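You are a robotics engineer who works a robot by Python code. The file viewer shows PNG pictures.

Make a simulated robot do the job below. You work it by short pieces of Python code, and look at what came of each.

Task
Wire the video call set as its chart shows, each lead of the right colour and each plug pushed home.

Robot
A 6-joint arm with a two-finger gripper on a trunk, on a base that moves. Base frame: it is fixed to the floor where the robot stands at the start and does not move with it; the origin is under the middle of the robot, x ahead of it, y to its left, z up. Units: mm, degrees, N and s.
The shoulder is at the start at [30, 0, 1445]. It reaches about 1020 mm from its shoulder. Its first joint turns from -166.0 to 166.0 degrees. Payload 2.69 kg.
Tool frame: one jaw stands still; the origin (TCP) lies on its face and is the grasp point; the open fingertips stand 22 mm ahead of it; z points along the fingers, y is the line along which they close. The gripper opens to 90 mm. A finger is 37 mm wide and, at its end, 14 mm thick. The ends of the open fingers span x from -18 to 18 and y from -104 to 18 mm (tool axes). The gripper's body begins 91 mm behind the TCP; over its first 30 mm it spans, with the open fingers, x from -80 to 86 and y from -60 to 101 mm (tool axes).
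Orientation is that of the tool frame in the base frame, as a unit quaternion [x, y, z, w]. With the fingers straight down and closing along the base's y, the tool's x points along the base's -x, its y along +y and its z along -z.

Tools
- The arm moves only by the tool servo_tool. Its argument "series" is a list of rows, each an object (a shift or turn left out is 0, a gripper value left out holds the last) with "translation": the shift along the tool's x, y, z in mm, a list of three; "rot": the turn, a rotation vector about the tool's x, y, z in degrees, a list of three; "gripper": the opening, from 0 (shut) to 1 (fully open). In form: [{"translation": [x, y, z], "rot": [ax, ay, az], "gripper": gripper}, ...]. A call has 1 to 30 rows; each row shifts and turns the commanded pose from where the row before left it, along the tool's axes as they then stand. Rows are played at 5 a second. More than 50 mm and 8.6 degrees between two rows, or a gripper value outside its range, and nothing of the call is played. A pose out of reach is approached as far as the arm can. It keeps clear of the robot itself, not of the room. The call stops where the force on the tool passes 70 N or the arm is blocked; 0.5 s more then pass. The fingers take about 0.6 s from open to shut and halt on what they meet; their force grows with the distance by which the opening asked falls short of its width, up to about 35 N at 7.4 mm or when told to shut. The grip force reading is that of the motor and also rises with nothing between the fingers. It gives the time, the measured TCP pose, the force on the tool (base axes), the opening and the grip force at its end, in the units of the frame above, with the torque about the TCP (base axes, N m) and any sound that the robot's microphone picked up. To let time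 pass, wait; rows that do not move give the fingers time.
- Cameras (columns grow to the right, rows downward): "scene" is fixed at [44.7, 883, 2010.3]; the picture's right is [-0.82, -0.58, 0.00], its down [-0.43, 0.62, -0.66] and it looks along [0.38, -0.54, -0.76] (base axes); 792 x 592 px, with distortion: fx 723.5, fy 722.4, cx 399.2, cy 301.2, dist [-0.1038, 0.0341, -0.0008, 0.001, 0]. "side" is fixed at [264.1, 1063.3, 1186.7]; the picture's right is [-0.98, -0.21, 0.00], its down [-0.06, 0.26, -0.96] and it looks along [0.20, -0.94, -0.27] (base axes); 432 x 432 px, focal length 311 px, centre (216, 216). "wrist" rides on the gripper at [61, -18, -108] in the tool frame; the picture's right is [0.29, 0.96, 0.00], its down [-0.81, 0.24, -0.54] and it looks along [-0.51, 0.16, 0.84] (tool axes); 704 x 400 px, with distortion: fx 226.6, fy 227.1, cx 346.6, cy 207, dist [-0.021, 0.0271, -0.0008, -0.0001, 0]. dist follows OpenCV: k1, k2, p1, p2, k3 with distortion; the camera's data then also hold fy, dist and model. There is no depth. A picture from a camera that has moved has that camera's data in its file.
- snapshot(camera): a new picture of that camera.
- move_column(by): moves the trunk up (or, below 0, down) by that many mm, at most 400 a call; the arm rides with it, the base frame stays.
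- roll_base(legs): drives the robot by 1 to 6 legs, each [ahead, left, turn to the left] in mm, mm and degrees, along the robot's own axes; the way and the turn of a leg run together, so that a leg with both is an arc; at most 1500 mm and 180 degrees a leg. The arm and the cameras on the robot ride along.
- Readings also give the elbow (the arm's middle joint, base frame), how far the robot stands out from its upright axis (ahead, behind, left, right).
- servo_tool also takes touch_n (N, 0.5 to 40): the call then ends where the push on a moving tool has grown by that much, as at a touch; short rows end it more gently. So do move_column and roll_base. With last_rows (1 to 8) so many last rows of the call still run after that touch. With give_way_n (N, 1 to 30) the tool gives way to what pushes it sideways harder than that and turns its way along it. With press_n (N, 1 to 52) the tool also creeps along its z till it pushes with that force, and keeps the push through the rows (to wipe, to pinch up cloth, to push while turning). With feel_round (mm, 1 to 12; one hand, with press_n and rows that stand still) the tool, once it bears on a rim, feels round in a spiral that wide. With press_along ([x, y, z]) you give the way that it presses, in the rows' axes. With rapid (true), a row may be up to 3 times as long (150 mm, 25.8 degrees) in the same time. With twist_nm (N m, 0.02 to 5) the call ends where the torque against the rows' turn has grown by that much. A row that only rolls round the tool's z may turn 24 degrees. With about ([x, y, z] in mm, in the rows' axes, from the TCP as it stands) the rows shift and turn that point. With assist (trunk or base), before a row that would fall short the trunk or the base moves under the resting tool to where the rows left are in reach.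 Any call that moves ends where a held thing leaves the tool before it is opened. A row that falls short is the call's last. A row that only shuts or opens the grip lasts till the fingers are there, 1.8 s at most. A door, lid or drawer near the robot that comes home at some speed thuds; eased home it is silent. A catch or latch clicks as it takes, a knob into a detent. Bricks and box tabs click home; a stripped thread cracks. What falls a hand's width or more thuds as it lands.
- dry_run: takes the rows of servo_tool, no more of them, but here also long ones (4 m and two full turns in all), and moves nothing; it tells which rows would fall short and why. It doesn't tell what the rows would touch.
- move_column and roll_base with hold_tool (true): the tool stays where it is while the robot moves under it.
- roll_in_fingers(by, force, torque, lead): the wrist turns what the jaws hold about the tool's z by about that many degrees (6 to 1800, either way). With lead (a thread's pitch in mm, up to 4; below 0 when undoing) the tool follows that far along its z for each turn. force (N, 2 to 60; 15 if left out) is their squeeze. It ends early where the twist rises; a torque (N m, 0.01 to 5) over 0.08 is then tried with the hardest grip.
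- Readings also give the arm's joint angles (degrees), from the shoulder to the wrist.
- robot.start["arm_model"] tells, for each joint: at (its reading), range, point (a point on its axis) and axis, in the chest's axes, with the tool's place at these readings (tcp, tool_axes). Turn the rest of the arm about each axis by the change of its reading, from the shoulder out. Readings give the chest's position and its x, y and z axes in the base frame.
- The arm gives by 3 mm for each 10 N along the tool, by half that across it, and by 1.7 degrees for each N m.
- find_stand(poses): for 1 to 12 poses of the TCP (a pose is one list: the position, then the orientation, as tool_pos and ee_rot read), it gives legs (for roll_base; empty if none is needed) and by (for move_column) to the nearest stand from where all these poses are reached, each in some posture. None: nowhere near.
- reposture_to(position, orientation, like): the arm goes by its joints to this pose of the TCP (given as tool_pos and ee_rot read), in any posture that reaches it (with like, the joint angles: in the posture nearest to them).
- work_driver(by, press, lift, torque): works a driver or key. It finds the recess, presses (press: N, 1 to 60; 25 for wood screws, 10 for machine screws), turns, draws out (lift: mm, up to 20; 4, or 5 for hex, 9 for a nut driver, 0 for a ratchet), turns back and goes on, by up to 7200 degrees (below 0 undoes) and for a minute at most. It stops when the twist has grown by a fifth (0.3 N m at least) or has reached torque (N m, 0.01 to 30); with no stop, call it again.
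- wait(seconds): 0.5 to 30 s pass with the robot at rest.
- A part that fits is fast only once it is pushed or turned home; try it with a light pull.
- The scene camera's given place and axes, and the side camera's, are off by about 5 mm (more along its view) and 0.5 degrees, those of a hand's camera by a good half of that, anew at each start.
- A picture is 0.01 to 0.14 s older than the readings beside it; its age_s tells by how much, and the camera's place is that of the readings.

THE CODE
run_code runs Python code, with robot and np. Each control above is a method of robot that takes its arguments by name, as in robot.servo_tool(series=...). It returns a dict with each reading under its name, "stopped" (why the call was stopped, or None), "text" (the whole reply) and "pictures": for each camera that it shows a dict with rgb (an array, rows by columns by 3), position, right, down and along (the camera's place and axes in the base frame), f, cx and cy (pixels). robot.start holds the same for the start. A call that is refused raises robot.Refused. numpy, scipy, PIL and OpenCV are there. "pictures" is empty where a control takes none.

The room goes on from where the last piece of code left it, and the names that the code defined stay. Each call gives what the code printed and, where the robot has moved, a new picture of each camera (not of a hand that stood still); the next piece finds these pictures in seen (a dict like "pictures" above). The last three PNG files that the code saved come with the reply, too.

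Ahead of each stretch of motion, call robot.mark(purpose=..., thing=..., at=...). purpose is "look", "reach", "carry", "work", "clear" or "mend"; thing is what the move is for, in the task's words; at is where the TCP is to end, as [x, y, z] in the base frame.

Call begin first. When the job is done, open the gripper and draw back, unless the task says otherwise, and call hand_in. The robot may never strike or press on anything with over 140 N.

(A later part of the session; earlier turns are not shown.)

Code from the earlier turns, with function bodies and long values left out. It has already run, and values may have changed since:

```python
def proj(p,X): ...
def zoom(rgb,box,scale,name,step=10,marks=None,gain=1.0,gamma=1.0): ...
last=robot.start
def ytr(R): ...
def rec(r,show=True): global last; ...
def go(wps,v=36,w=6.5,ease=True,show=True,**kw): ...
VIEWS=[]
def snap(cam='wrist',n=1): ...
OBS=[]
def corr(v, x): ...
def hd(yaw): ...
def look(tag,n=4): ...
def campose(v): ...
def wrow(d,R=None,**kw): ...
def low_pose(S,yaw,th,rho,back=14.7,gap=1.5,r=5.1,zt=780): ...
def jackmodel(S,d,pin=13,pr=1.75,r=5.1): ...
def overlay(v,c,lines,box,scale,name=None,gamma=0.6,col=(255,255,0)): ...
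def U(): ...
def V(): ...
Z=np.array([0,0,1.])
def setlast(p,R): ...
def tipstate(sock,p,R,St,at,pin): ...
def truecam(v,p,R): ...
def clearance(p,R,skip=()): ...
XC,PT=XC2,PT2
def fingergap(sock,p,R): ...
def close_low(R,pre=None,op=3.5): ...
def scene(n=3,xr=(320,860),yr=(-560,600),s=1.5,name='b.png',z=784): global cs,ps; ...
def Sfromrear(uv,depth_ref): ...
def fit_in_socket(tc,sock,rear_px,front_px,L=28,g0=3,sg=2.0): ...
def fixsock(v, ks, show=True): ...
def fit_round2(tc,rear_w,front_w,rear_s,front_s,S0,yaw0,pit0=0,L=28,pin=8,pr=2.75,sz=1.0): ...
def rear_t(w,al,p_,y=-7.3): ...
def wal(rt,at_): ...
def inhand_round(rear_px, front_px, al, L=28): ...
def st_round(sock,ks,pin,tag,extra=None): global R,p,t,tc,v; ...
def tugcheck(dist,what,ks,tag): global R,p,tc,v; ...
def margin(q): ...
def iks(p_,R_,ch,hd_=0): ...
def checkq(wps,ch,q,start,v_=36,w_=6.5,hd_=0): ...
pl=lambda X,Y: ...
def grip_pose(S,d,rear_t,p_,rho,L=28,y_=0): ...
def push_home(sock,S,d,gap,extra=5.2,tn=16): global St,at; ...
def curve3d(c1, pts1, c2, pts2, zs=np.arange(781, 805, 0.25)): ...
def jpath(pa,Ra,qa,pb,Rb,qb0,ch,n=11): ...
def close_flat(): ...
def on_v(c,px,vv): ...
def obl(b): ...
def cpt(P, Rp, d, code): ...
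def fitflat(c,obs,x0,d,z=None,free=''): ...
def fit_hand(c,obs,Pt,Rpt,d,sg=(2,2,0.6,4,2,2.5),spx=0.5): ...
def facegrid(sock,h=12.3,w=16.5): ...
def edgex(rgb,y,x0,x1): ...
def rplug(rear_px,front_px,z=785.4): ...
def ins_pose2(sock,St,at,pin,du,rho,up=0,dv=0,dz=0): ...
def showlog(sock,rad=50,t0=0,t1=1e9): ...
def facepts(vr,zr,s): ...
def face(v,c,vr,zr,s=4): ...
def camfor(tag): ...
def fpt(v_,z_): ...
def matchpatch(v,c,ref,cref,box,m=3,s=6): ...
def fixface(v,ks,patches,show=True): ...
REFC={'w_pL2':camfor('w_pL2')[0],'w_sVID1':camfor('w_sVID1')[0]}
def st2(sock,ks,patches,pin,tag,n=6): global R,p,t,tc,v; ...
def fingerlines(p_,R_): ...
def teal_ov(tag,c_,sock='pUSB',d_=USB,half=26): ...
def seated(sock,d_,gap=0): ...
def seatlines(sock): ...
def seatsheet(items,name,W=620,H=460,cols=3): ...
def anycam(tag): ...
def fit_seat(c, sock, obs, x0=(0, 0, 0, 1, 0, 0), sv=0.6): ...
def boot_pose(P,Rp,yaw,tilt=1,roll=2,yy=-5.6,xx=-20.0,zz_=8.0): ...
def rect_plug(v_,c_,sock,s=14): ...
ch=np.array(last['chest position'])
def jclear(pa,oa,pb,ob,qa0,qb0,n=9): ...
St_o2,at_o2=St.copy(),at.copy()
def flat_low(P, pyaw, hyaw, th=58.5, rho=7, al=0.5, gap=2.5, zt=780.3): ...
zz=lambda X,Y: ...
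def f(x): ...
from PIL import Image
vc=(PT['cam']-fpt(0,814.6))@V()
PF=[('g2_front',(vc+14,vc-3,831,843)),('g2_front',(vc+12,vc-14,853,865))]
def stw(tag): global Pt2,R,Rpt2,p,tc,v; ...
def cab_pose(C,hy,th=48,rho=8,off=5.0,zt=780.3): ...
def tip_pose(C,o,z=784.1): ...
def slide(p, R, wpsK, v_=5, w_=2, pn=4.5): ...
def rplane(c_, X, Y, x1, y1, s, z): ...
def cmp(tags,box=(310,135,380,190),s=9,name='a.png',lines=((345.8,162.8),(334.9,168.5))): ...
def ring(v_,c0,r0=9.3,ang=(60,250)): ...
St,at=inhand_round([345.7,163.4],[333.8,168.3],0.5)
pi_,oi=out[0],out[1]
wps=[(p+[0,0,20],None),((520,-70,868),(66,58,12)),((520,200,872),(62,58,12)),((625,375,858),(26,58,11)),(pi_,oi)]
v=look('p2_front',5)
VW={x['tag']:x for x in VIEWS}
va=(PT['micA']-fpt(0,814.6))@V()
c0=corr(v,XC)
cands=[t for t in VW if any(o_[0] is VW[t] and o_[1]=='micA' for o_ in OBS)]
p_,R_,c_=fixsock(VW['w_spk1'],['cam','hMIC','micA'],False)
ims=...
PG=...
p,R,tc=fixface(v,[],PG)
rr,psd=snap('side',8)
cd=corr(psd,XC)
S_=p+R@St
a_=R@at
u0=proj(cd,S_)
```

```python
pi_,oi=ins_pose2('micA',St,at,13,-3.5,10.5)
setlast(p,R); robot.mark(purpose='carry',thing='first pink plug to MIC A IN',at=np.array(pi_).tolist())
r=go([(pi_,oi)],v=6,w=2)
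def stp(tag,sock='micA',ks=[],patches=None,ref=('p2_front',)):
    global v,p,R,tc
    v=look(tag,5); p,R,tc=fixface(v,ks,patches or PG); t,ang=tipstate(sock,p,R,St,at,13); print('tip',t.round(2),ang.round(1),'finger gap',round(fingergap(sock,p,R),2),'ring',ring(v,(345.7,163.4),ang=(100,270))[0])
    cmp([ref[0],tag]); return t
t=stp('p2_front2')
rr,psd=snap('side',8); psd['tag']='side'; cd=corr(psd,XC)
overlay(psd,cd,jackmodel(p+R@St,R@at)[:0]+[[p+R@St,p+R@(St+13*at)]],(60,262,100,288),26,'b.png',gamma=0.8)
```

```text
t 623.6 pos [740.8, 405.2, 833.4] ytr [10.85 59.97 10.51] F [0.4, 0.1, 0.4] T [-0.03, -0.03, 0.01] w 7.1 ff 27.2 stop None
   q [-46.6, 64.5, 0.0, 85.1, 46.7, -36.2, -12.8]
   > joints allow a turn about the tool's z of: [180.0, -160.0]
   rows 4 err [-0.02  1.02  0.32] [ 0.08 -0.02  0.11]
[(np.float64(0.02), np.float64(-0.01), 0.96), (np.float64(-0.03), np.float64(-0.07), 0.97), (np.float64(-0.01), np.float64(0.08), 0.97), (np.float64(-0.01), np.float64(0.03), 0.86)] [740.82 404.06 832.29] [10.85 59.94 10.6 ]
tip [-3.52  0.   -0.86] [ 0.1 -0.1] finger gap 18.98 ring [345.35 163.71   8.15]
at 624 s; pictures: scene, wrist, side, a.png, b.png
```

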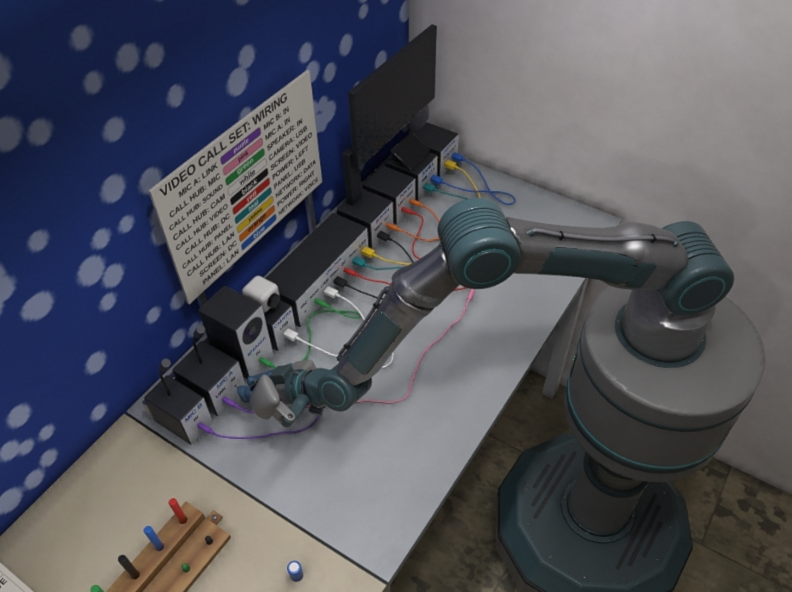

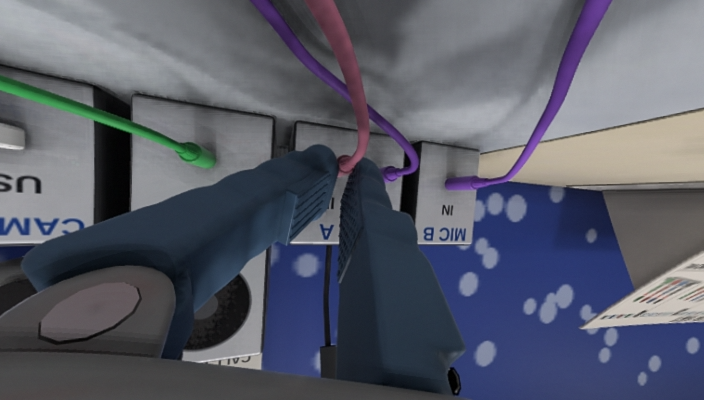

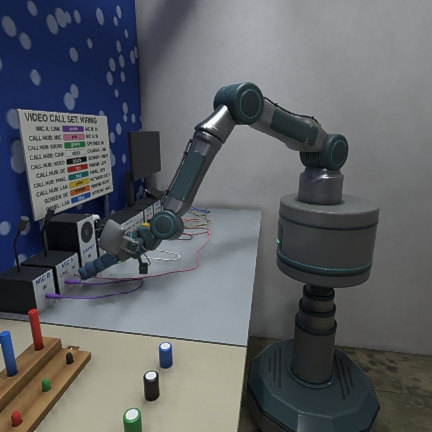

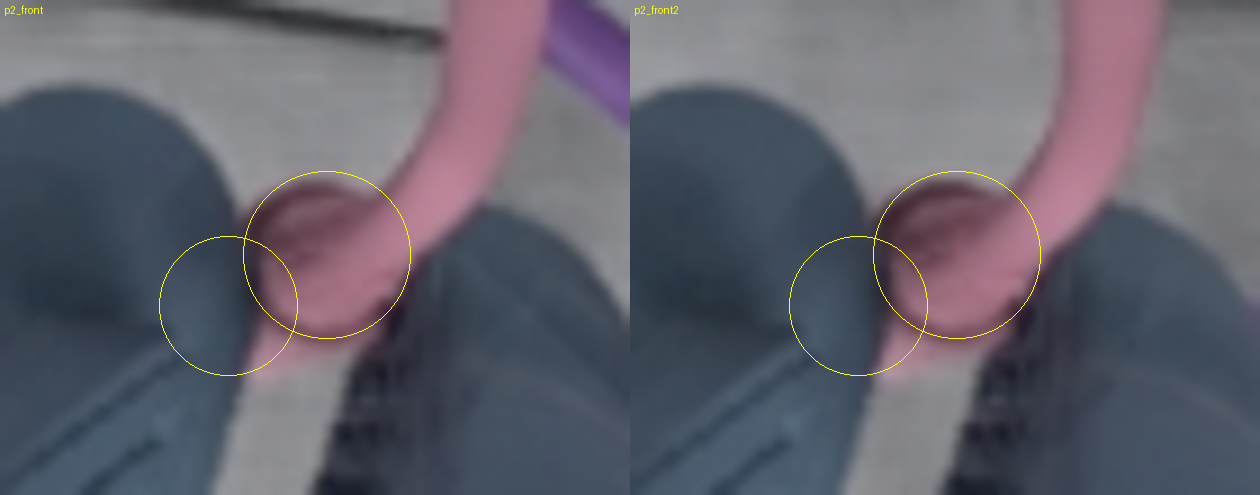

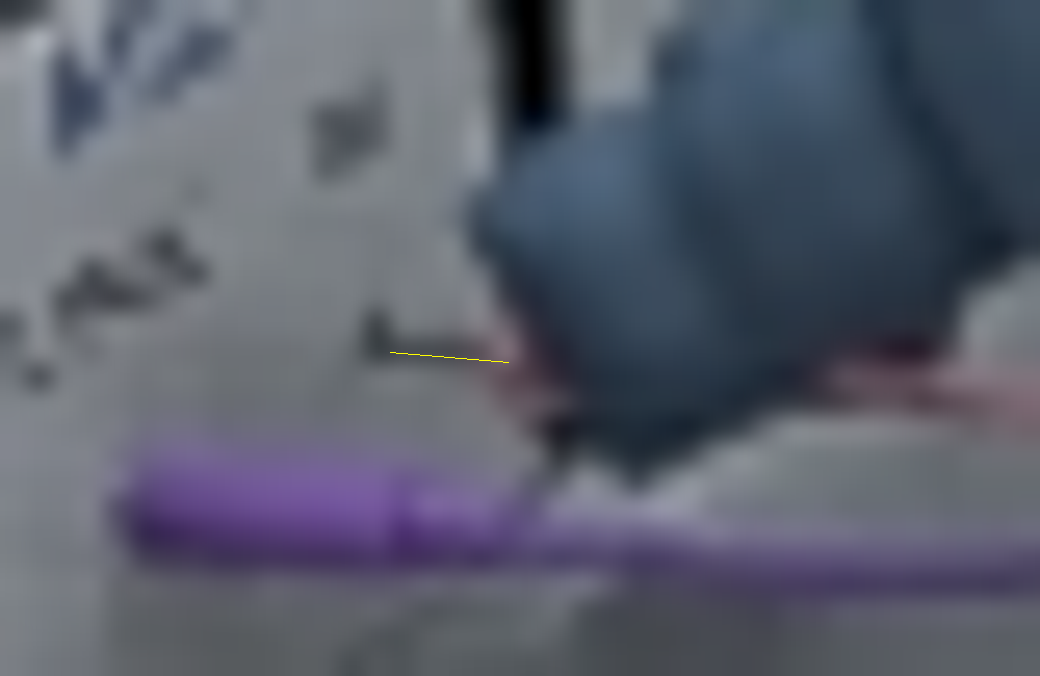

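```python
setlast(p,R); robot.mark(purpose='work',thing='push pink plug into MIC A IN',at=(p+(13-t[0])*U()-t[2]*Z).tolist())
rows=[wrow(0.3*U()-t[1]*V()-t[2]*Z,R),{}]+[wrow(1.6*U(),R)]*9
r=rec(robot.servo_tool(series=rows,touch_n=5.5))
t=stp('p2_in1')
```

```text
t 626.6 pos [752.8, 404.1, 832.4] ytr [10.67 59.8  10.48] F [-0.9, -1.7, -0.9] T [-0.05, 0.07, -0.05] w 7.1 ff 27.2 stop stopped in row 11: the force on the tool changed by as much as was asked; the commanded pose now lies on the row's line, as far along as the tool got
   q [-45.9, 65.2, 0.0, 83.1, 47.3, -35.0, -14.1]
   > joints allow a turn about the tool's z of: [180.0, -150.0]
   > stopped in row 11: the force on the tool changed by as much as was asked; the commanded pose now lies on the row's line, as far along as the tool got
[(np.float64(-0.01), np.float64(-0.01), 0.77), (np.float64(0.04), np.float64(-0.01), 0.96), (np.float64(-0.02), np.float64(0.03), 0.98), (np.float64(0.69), np.float64(0.31), 0.36)] [752.   404.84 832.5 ] [10.69 59.76 10.59]
tip [ 7.62  0.2  -0.78] [-0.  -0.3] finger gap 7.77 ring [345.29 163.8    8.03]
at 627 s; pictures: scene, wrist, side, a.png
```

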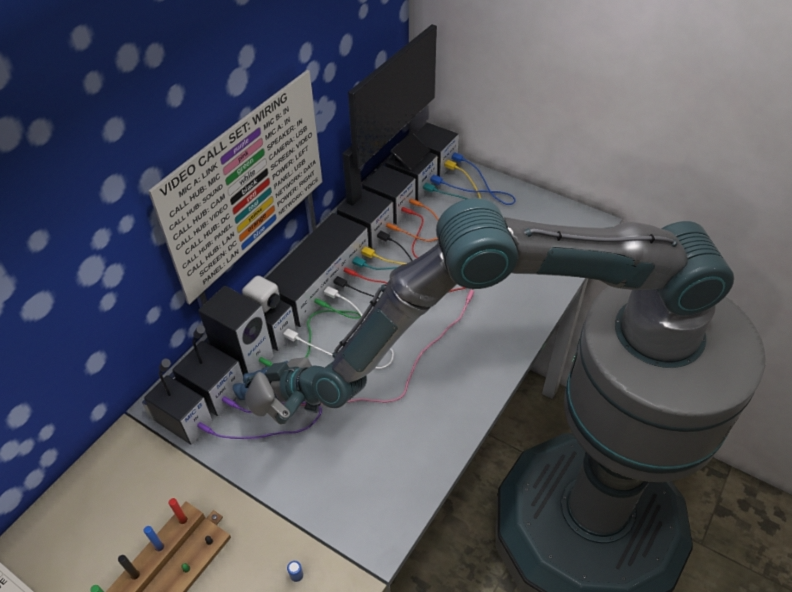

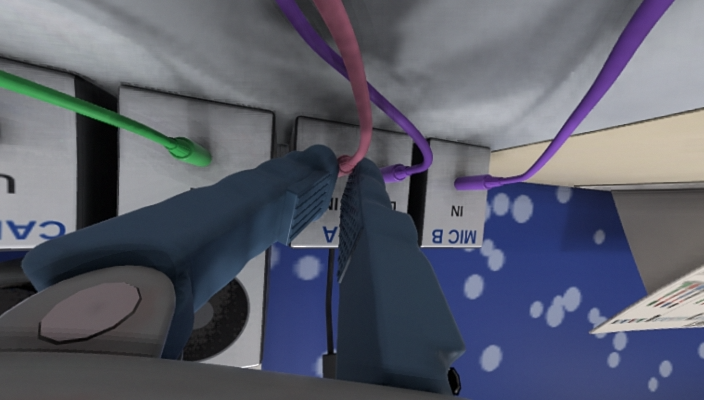

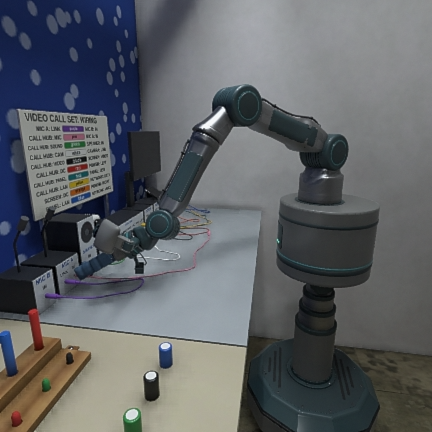

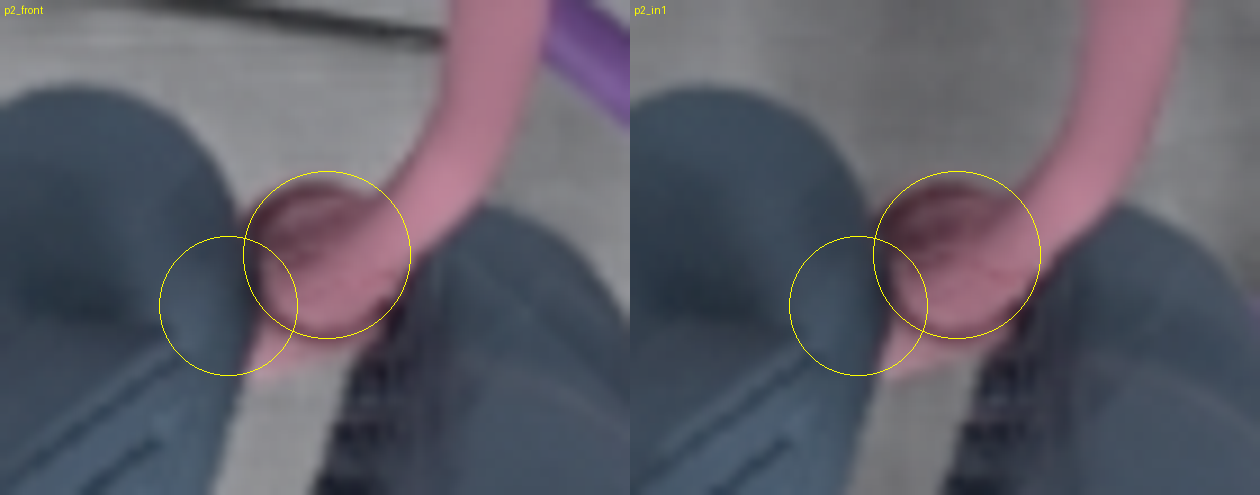

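```python
PG=[('wb_front',(va+4,va-8,852,865)),('w_spk1',(va+116,va+99,831,843)),('w_spk1',(va+128,va+98,852,865)),('g2_front',(va-134,va-152,853,865))]
robot.mark(purpose='work',thing='push pink plug home in MIC A IN',at=(p+5.4*U()).tolist())
rows=[wrow(1.3*U()-0.3*V()-0.2*Z,R)]+[wrow(1.3*U()-0.06*Z,R)]*7
r=rec(robot.servo_tool(series=rows,touch_n=17))
t=stp('p2_in2')
```

```text
t 628.5 pos [758.5, 404.5, 833.1] ytr [10.91 59.56 10.48] F [-10.2, -0.4, 0.9] T [0.01, 0.19, -0.01] w 7.1 ff 26.8 stop None
   q [-45.4, 65.6, 0.0, 81.8, 47.5, -33.9, -15.0]
   > joints allow a turn about the tool's z of: [190.0, -150.0]
   > heard: snap
[(np.float64(-0.0), np.float64(-0.02), 0.95), (np.float64(-0.02), np.float64(-0.05), 0.98), (np.float64(0.03), np.float64(0.07), 0.97), (np.float64(-0.7), np.float64(-0.01), 0.57)] [757.24 404.57 832.57] [10.76 59.54 10.56]
tip [12.77 -0.24 -0.86] [ 0.1 -0.5] finger gap 2.55 ring [345.12 163.8    7.88]
at 629 s; pictures: scene, wrist, side, a.png
```

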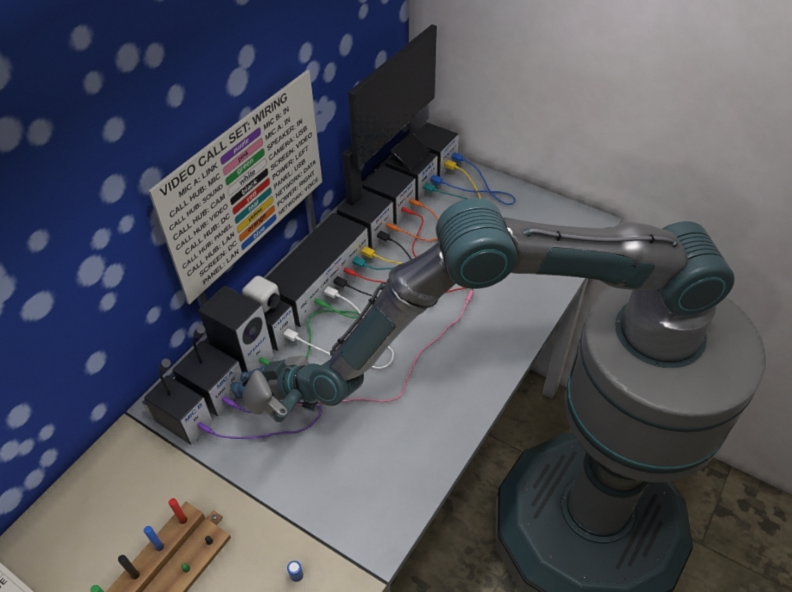

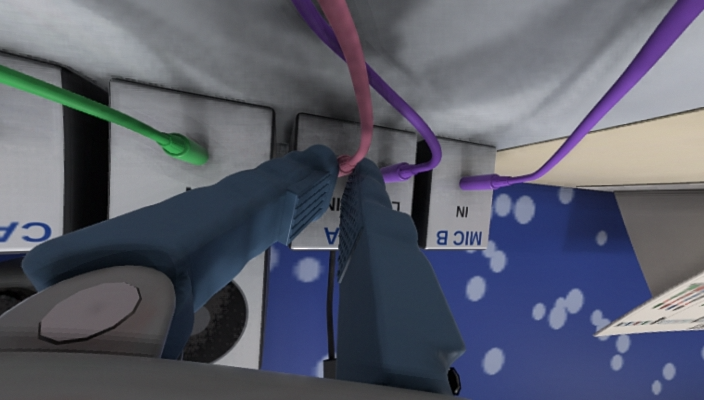

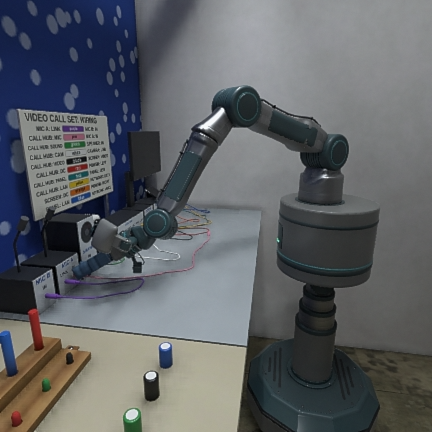

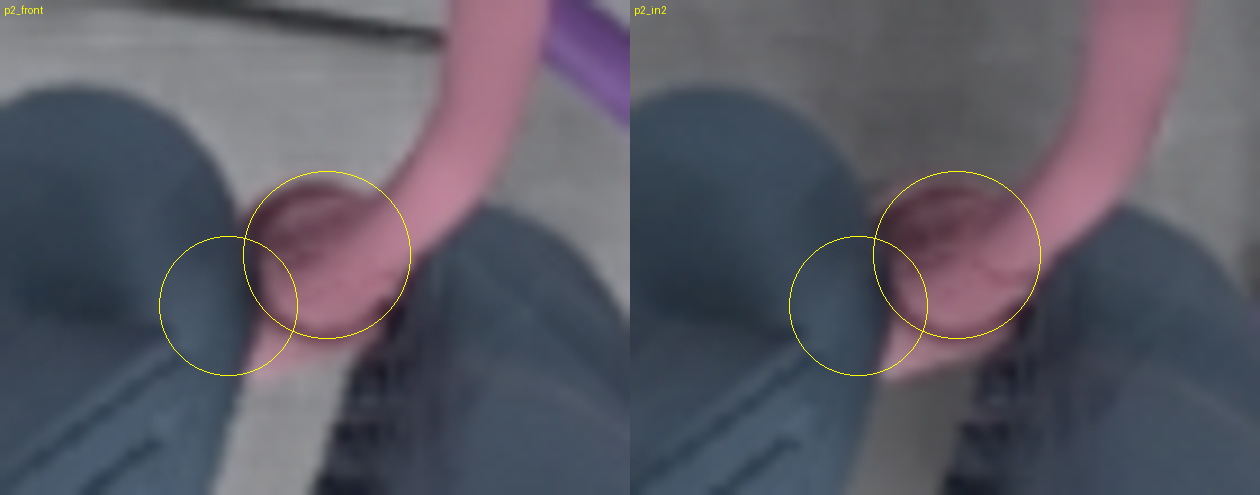

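```python
p_a=p.copy()
r=rec(robot.servo_tool(series=[wrow(1.1*U()-0.05*Z,R)]*2+[{},{}]))
t=stp('p2_in3'); print('moved',(p-p_a)@U())
```

```text
t 629.4 pos [758.6, 404.6, 833.2] ytr [10.89 59.3  10.51] F [-15.0, -2.8, 1.2] T [-0.03, 0.22, -0.01] w 7.1 ff 27.1 stop None
   q [-45.3, 65.6, 0.0, 81.6, 47.7, -33.5, -15.3]
   > mean force: [-14.99, -2.2, 1.09]
   > joints allow a turn about the tool's z of: [190.0, -150.0]
[(np.float64(-0.0), np.float64(0.01), 0.95), (np.float64(-0.01), np.float64(-0.06), 0.98), (np.float64(0.01), np.float64(0.05), 0.97), (np.float64(-0.07), np.float64(0.05), 0.53)] [757.77 404.78 832.79] [10.85 59.18 10.52]
tip [13.2   0.04 -0.89] [ 0.2 -0.8] finger gap 2.0 ring [345.31 163.87   7.95]
moved 0.5376351937069187
at 629 s; pictures: scene, wrist, side, a.png
```

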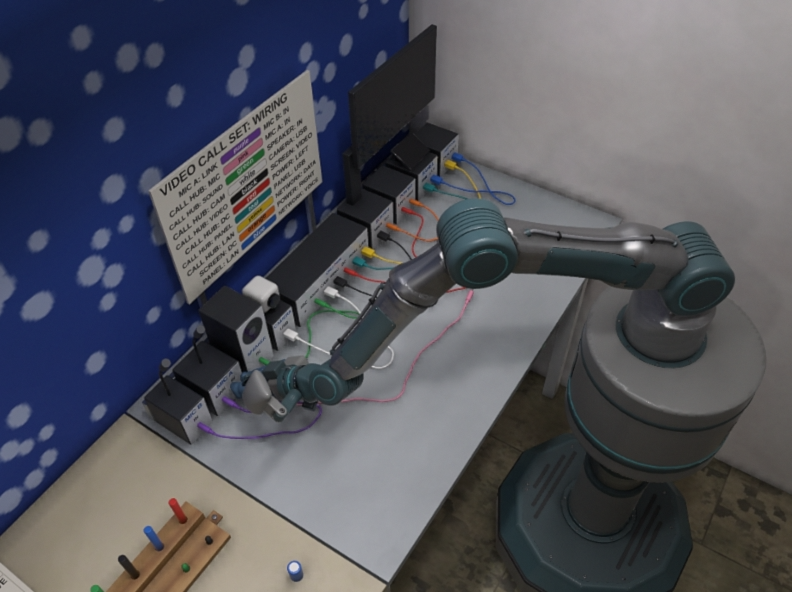

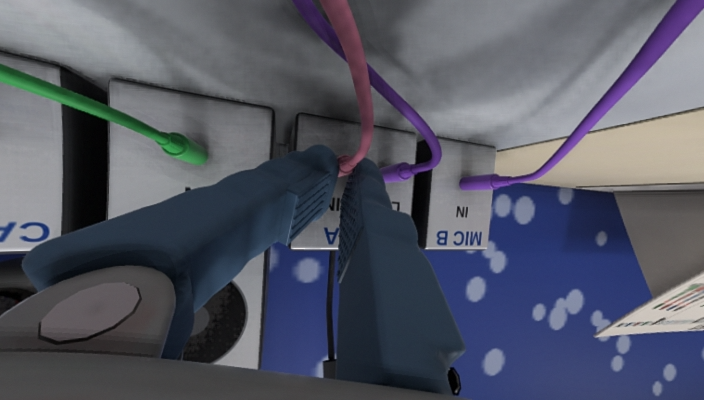

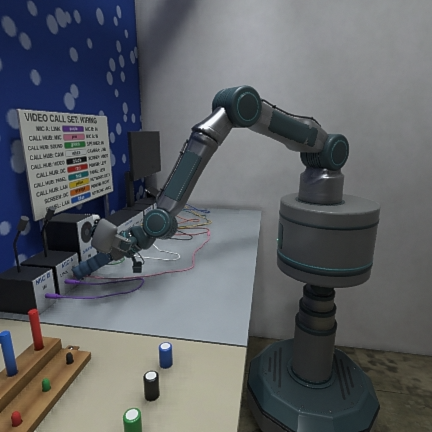

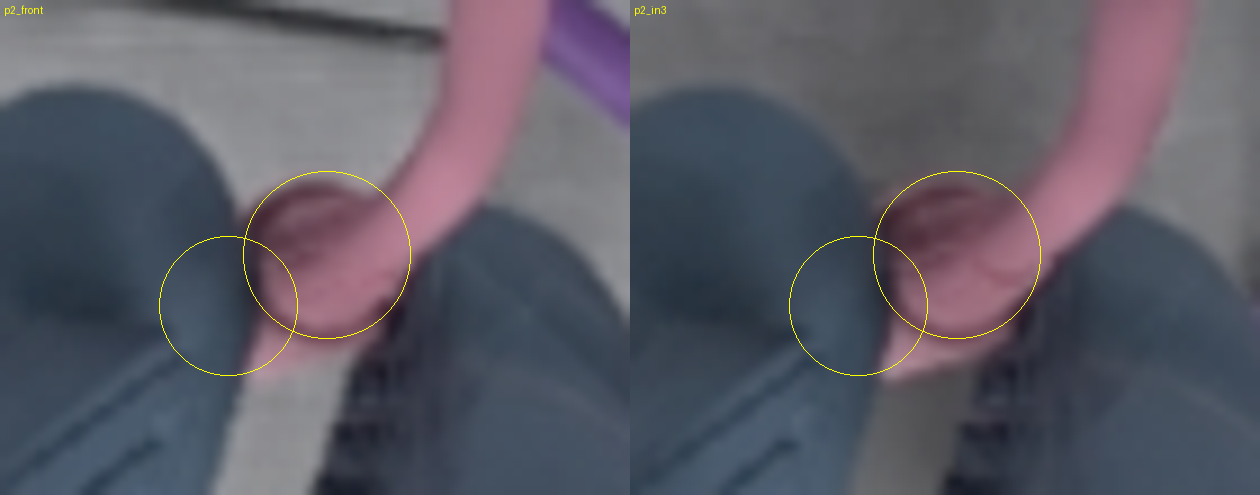

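```python
robot.mark(purpose='work',thing='light pull on pink plug in MIC A IN',at=p.tolist())
r=rec(robot.servo_tool(series=[wrow(-2.4*U()+0.22*Z-0.03*V(),R)]*3+[{},{},{}]))
t=stp('p2_tug'); print('moved',(p-p_a)@U())
```

```text
t 630.7 pos [758.4, 404.3, 833.1] ytr [10.83 59.72 10.53] F [-2.1, 0.2, 0.2] T [-0.03, 0.08, -0.01] w 7.1 ff 27.6 stop None
   q [-45.5, 65.5, 0.0, 82.2, 47.2, -34.3, -14.5]
   > mean force: [-2.63, 0.95, -0.7]
   > joints allow a turn about the tool's z of: [180.0, -150.0]
[(np.float64(0.01), np.float64(0.01), 0.95), (np.float64(-0.03), np.float64(-0.04), 0.97), (np.float64(0.0), np.float64(0.04), 0.98), (np.float64(-0.46), np.float64(0.12), 0.58)] [757.49 404.42 832.62] [10.78 59.81 10.58]
tip [13.11 -0.39 -0.62] [ 0.  -0.2] finger gap 2.31 ring [345.08 163.78   7.89]
moved 0.24941742555033344
at 631 s; pictures: scene, wrist, side, a.png
```

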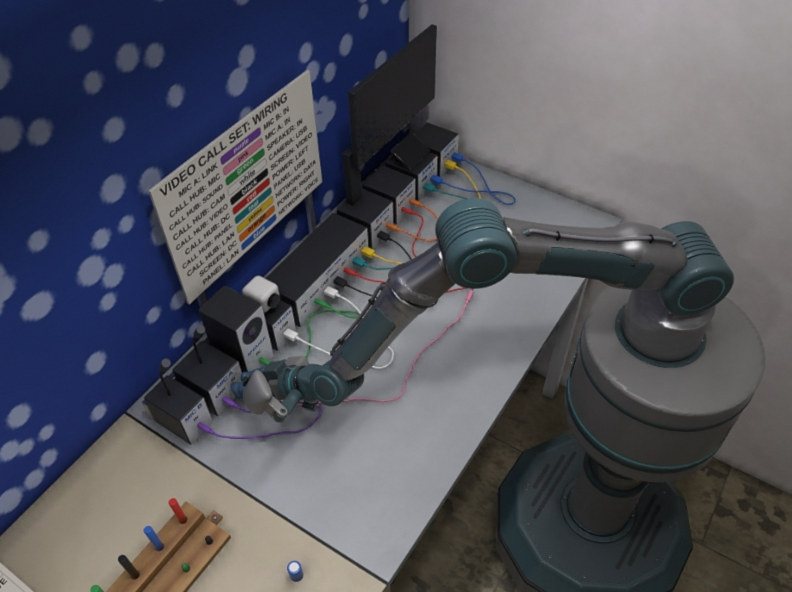

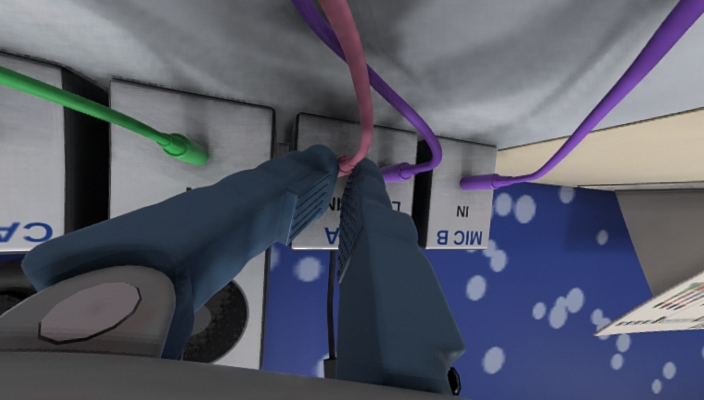

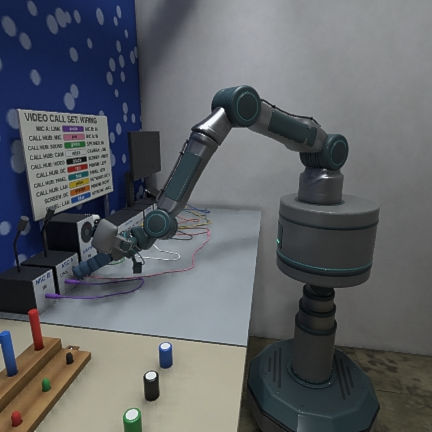

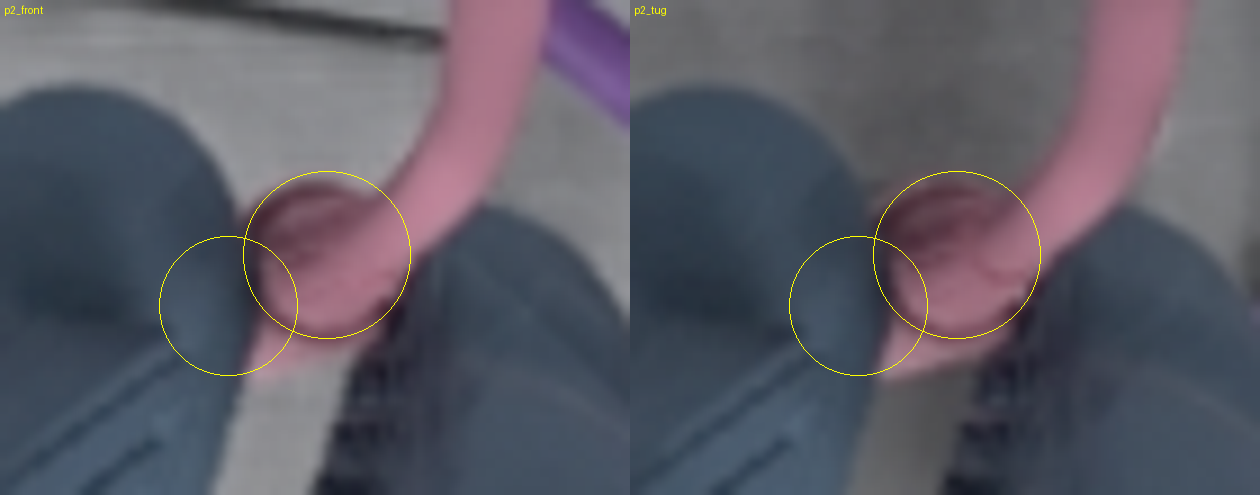

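```python
r=rec(robot.servo_tool(series=[wrow(-1.3*U()+0.05*Z+0.1*V(),R)]*2+[{},{},{}]))
t=stp('p2_tug2'); print('moved',(p-p_a)@U())
```

```text
t 631.8 pos [758.2, 404.1, 833.6] ytr [10.93 60.15 10.59] F [7.1, -0.2, -1.0] T [0.05, -0.13, -0.02] w 7.1 ff 27.4 stop None
   q [-45.7, 65.4, 0.0, 82.5, 47.0, -35.1, -14.1]
   > mean force: [6.58, 0.48, -1.27]
   > joints allow a turn about the tool's z of: [180.0, -150.0]
[(np.float64(-0.01), np.float64(-0.04), 0.95), (np.float64(0.0), np.float64(-0.01), 0.97), (np.float64(0.02), np.float64(0.09), 0.97), (np.float64(-0.57), np.float64(0.04), 0.65)] [757.1  404.24 833.11] [10.69 60.15 10.65]
tip [12.81 -0.63  0.1 ] [-0.1  0.1] finger gap 2.71 ring [345.31 163.56   8.09]
moved -0.14525923411224875
at 632 s; pictures: scene, wrist, side, a.png
```

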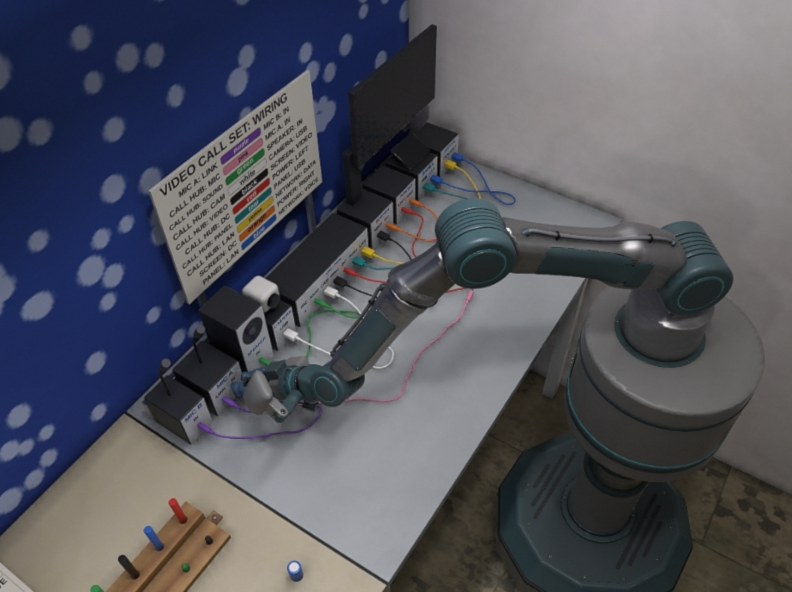

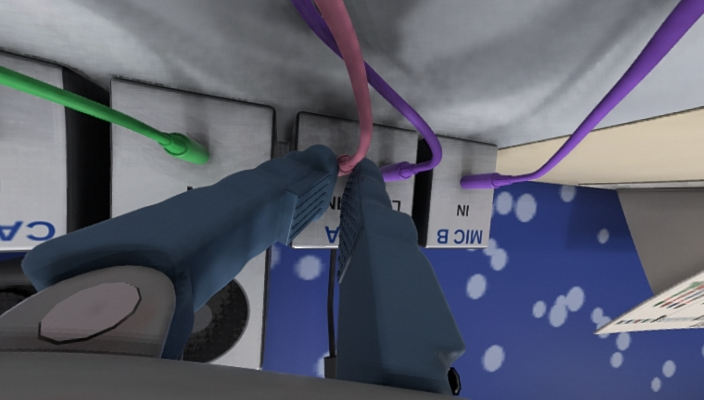

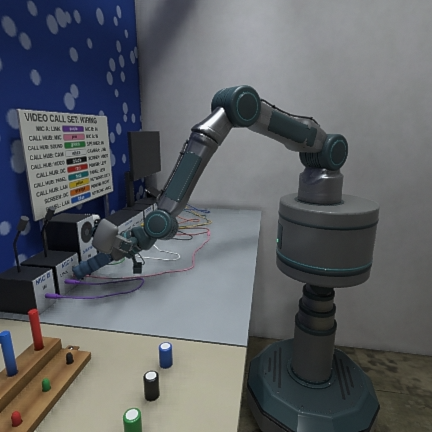

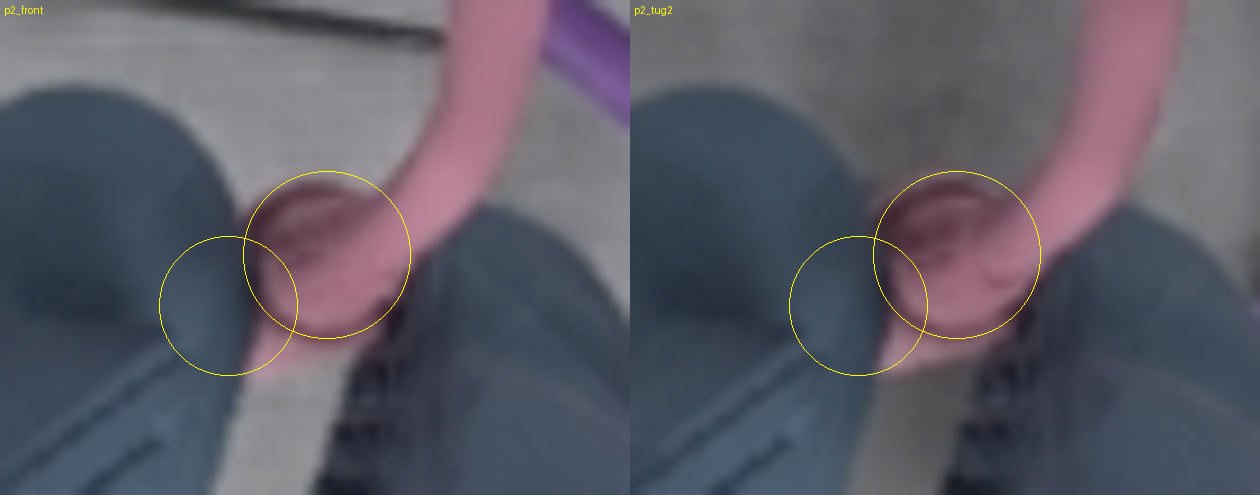

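```python
robot.mark(purpose='clear',thing='pink plug in MIC A IN',at=(p+[-45,-25,55]).tolist())
r=rec(robot.servo_tool(series=[wrow(3.2*U()-0.25*Z,R),{'gripper':16/90}]))
v=look('p2_open',3); p,R,tc=fixface(v,[],PG[:3]); setlast(p,R)
r=go([(p+2.2*V()-1*U()+2*Z,None),(p+2.5*V()-7*U()+20*Z,None),(p-50*U()-30*V()+55*Z,(0,58,11))],v=24,w=5)
v=look('p2_rel',5)
scene(8,(440,640),(-200,0),5)
```

```text
t 632.5 pos [758.4, 406.7, 832.3] ytr [10.77 60.13 10.55] F [0.2, -0.3, 0.0] T [-0.01, 0.02, 0.04] w 15.9 ff 0.0 stop None
   q [-45.6, 65.6, 0.0, 82.1, 47.2, -34.9, -14.4]
   > joints allow a turn about the tool's z of: [180.0, -150.0]
[(np.float64(0.01), np.float64(-0.03), 0.95), (np.float64(-0.03), np.float64(-0.02), 0.98), (np.float64(0.01), np.float64(0.1), 0.97)] [756.65 405.34 832.47] [10.74 60.13 10.58]
t 634.1 pos [710.1, 373.5, 888.3] ytr [-0.08 57.65 11.05] F [0.0, 0.3, 0.5] T [0.0, 0.01, 0.02] w 15.9 ff 0.0 stop None
   q [-49.4, 55.5, 0.0, 92.9, 65.5, -39.2, -20.8]
   > joints allow a turn about the tool's z of: [190.0, -150.0]
   rows 6 err [2.13 0.27 0.83] [-0.08 -0.35  0.05]
at 634 s; pictures: scene, wrist, side, b.png
```

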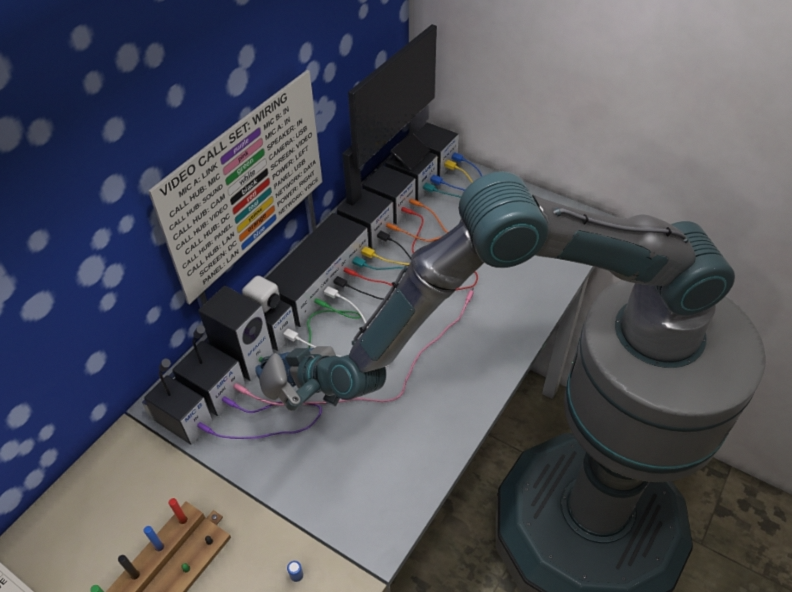

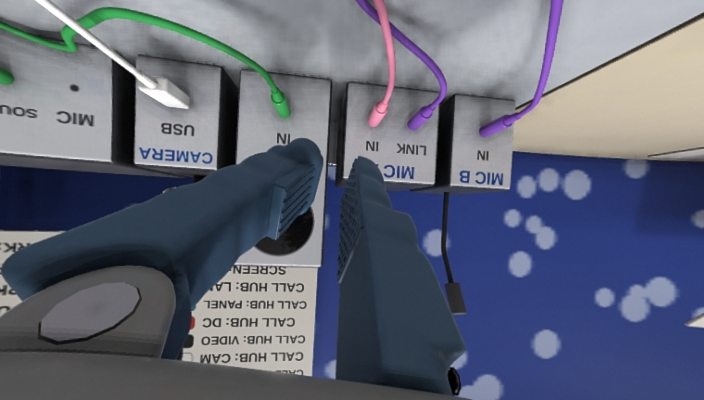

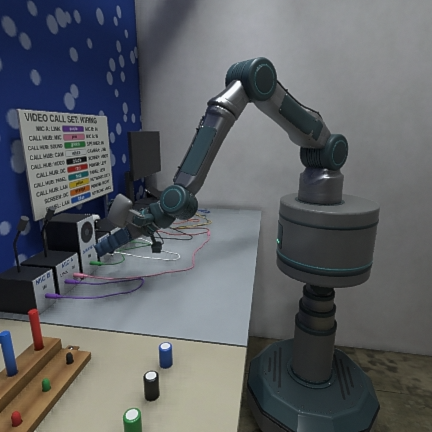

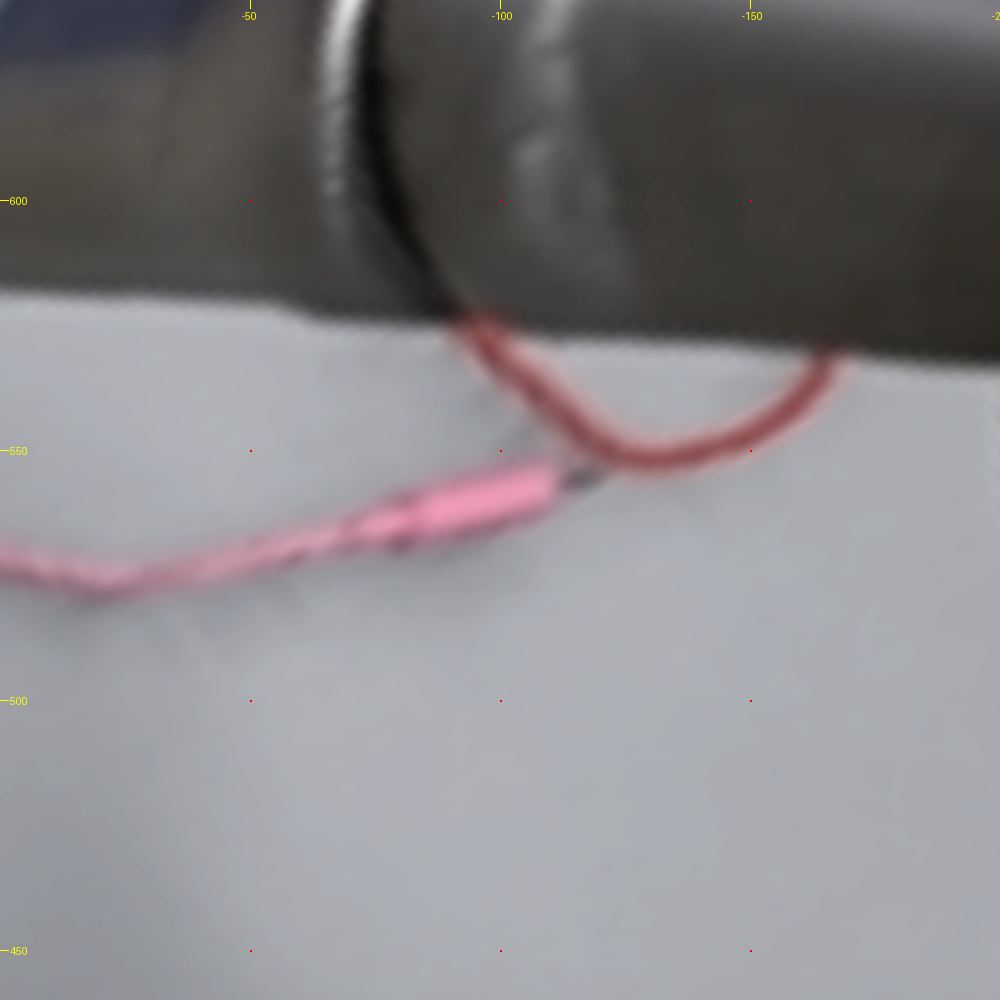

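```python
p,R,tc=fixface(v,['hMIC'],[('wb_front',(va+6,va-6,831,843)),('w_spk1',(va+116,va+99,831,843)),('w_spk1',(va+52,va+22,831,843)),('g2_front',(vc+14,vc-14,831,843))])
seatsheet([(v,tc,k) for k in ['micA','link','micB','spk','cam']],'c.png',W=420,H=340,cols=3)
scene(8,(510,570),(-135,-55),14)
S=np.array([541.9,-110.4,785.4]); yaw=-78
pg,Rl=low_pose(S,yaw,58.5,12,back=17.5,gap=2.8,zt=780.3); o=(yaw,58.5,12); print(pg,clearance(pg,Rl))
q0=np.array(last['joint angles'],float)
wps=[((630,200,895),(-28,58,11)),((548,-10,865),(-65,58,12)),(pg+[0,0,16],o)]
qe=checkq(wps,ch,q0,(p,R))
```

```text
[(np.float64(0.03), np.float64(-0.1), 0.93), (np.float64(0.08), np.float64(-0.03), 0.96), (np.float64(-0.12), np.float64(0.1), 0.98), (np.float64(0.18), np.float64(0.07), 0.97)] [709.49 372.27 887.76] [-0.15 57.61 11.15]
[539.72 -83.68 806.97] [(np.float64(9.2), 'cam', 'table'), (np.float64(13.6), 'finger', 'table'), (np.float64(41.0), 'body', 'table')]
0 [702. 358. 889.  -2.  58.  11.] [-50.  55.   0.  94.  68. -41. -21.] 0.0 (np.float64(94.3), 'cam', 'table')
1 [688. 329. 892.  -7.  58.  11.] [-50.  53.   0.  98.  71. -44. -19.] 0.0 (np.float64(96.6), 'cam', 'table')
2 [674. 299. 894. -12.  58.  11.] [-51.  52.   0. 102.  74. -47. -17.] 0.0 (np.float64(98.0), 'cam', 'table')
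3 [661. 270. 895. -16.  58.  11.] [-51.  51.   0. 105.  77. -50. -15.] 0.0 (np.float64(98.7), 'cam', 'table')
4 [648. 240. 895. -21.  58.  11.] [-51.  49.   0. 109.  80. -52. -13.] 0.0 (np.float64(99.0), 'cam', 'table')
5 [635. 211. 895. -26.  58.  11.] [-50.  48.   0. 111.  83. -54. -11.] 0.0 (np.float64(99.0), 'cam', 'table')
6 [622. 181. 895. -31.  58.  11.] [-50.  48.   0. 114.  86. -56.  -9.] 0.0 (np.float64(98.7), 'cam', 'table')
7 [608. 151. 893. -36.  58.  11.] [-49.  47.   0. 117.  89. -57.  -6.] 0.0 (np.float64(97.0), 'cam', 'table')
8 [595. 122. 890. -41.  58.  11.] [-49.  47.   0. 119.  92. -58.  -4.] 0.0 (np.float64(94.1), 'cam', 'table')
9 [581.  93. 886. -47.  58.  12.] [-48.  47.   0. 121.  95. -59.  -1.] 0.0 (np.float64(90.0), 'cam', 'table')
10 [569.  63. 881. -52.  58.  12.] [-46.  47.   0. 123.  97. -59.   2.] 0.0 (np.float64(84.9), 'cam', 'table')
11 [558.  33. 875. -57.  58.  12.] [-44.  47.   0. 124.  99. -60.   4.] 0.0 (np.float64(78.8), 'cam', 'table')
12 [550.   3. 868. -63.  58.  12.] [-42.  48.   0. 125. 101. -60.   6.] 0.0 (np.float64(71.6), 'cam', 'table')
13 [545. -28. 858. -68.  58.  12.] [-38.  49.   0. 125. 102. -60.   8.] 0.0 (np.float64(61.9), 'cam', 'table')
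14 [542. -56. 842. -73.  58.  12.] [-35.  52.   0. 125. 103. -60.  10.] 0.0 (np.float64(45.3), 'cam', 'table')
15 [540. -76. 829. -77.  58.  12.] [-33.  54.   0. 124. 103. -60.  12.] 0.0 (np.float64(31.0), 'cam', 'table')
16 [540. -84. 823. -78.  58.  12.] [-32.  55.   0. 123. 103. -60.  12.] 0.0 (np.float64(25.2), 'cam', 'table')
at 634 s; pictures: c.png, b.png
```

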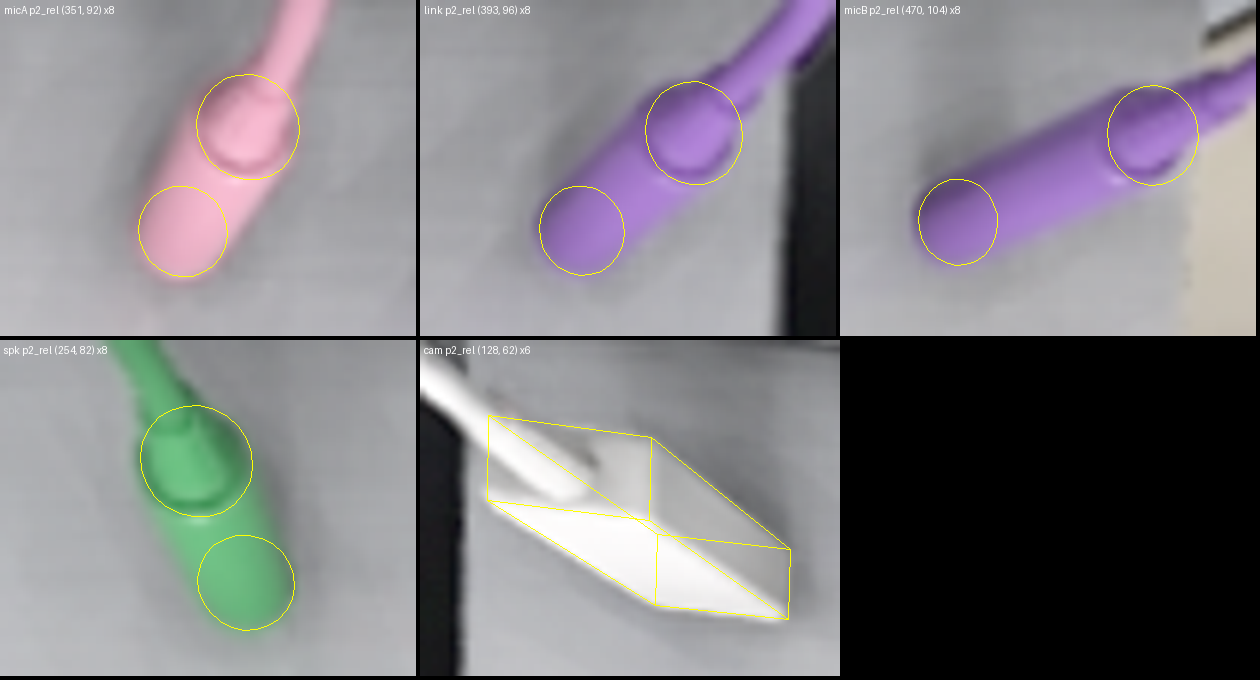

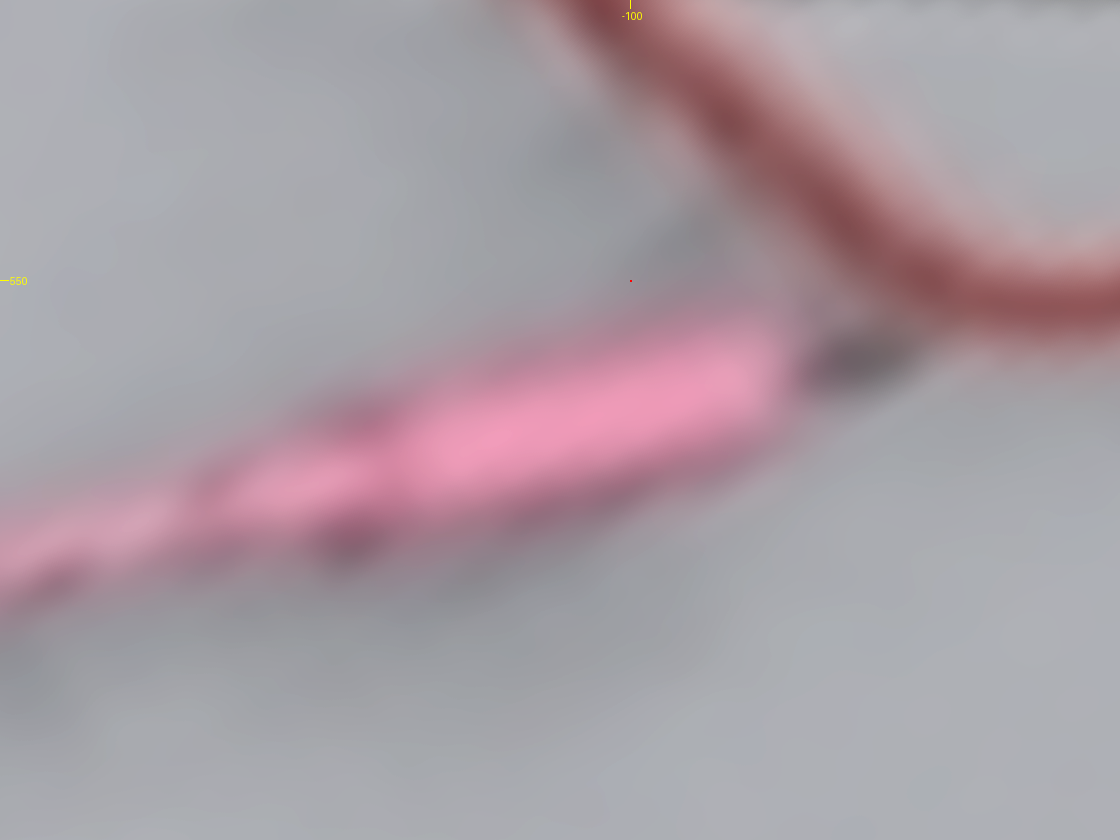

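```python
S=np.array([541.6,-106.6,785.4]); yaw=-77
pg,Rl=low_pose(S,yaw,58.5,12,back=17.5,gap=2.8,zt=780.3); o=(yaw,58.5,12)
wps=[((630,200,895),(-28,58,11)),((548,-10,865),(-65,58,12)),(pg+[0,0,16],o)]
setlast(p,R); robot.mark(purpose='reach',thing='second pink plug',at=pg.tolist())
r=go(wps)
v=look('p1_pre',5); p,R=campose(v); c=corr(v,XC); print(p,ytr(R))
overlay(v,c,jackmodel(S,hd(yaw)),(305,105,385,165),15,'a.png',gamma=0.8)
```

```text
t 638.0 pos [541.1, -79.6, 823.4] ytr [-76.79  58.65  12.17] F [-0.1, -0.5, 0.0] T [0.01, 0.04, -0.03] w 15.9 ff 0.0 stop None
   q [-31.6, 54.5, 0.0, 124.0, 101.9, -59.8, 12.6]
   > joints allow a turn about the tool's z of: [160.0, -180.0]
   rows 16 err [2.14 0.32 0.43] [0.21 0.15 0.17]
[539.41 -79.23 824.73] [-77.02  58.77  12.16]
at 638 s; pictures: scene, wrist, side, a.png
```

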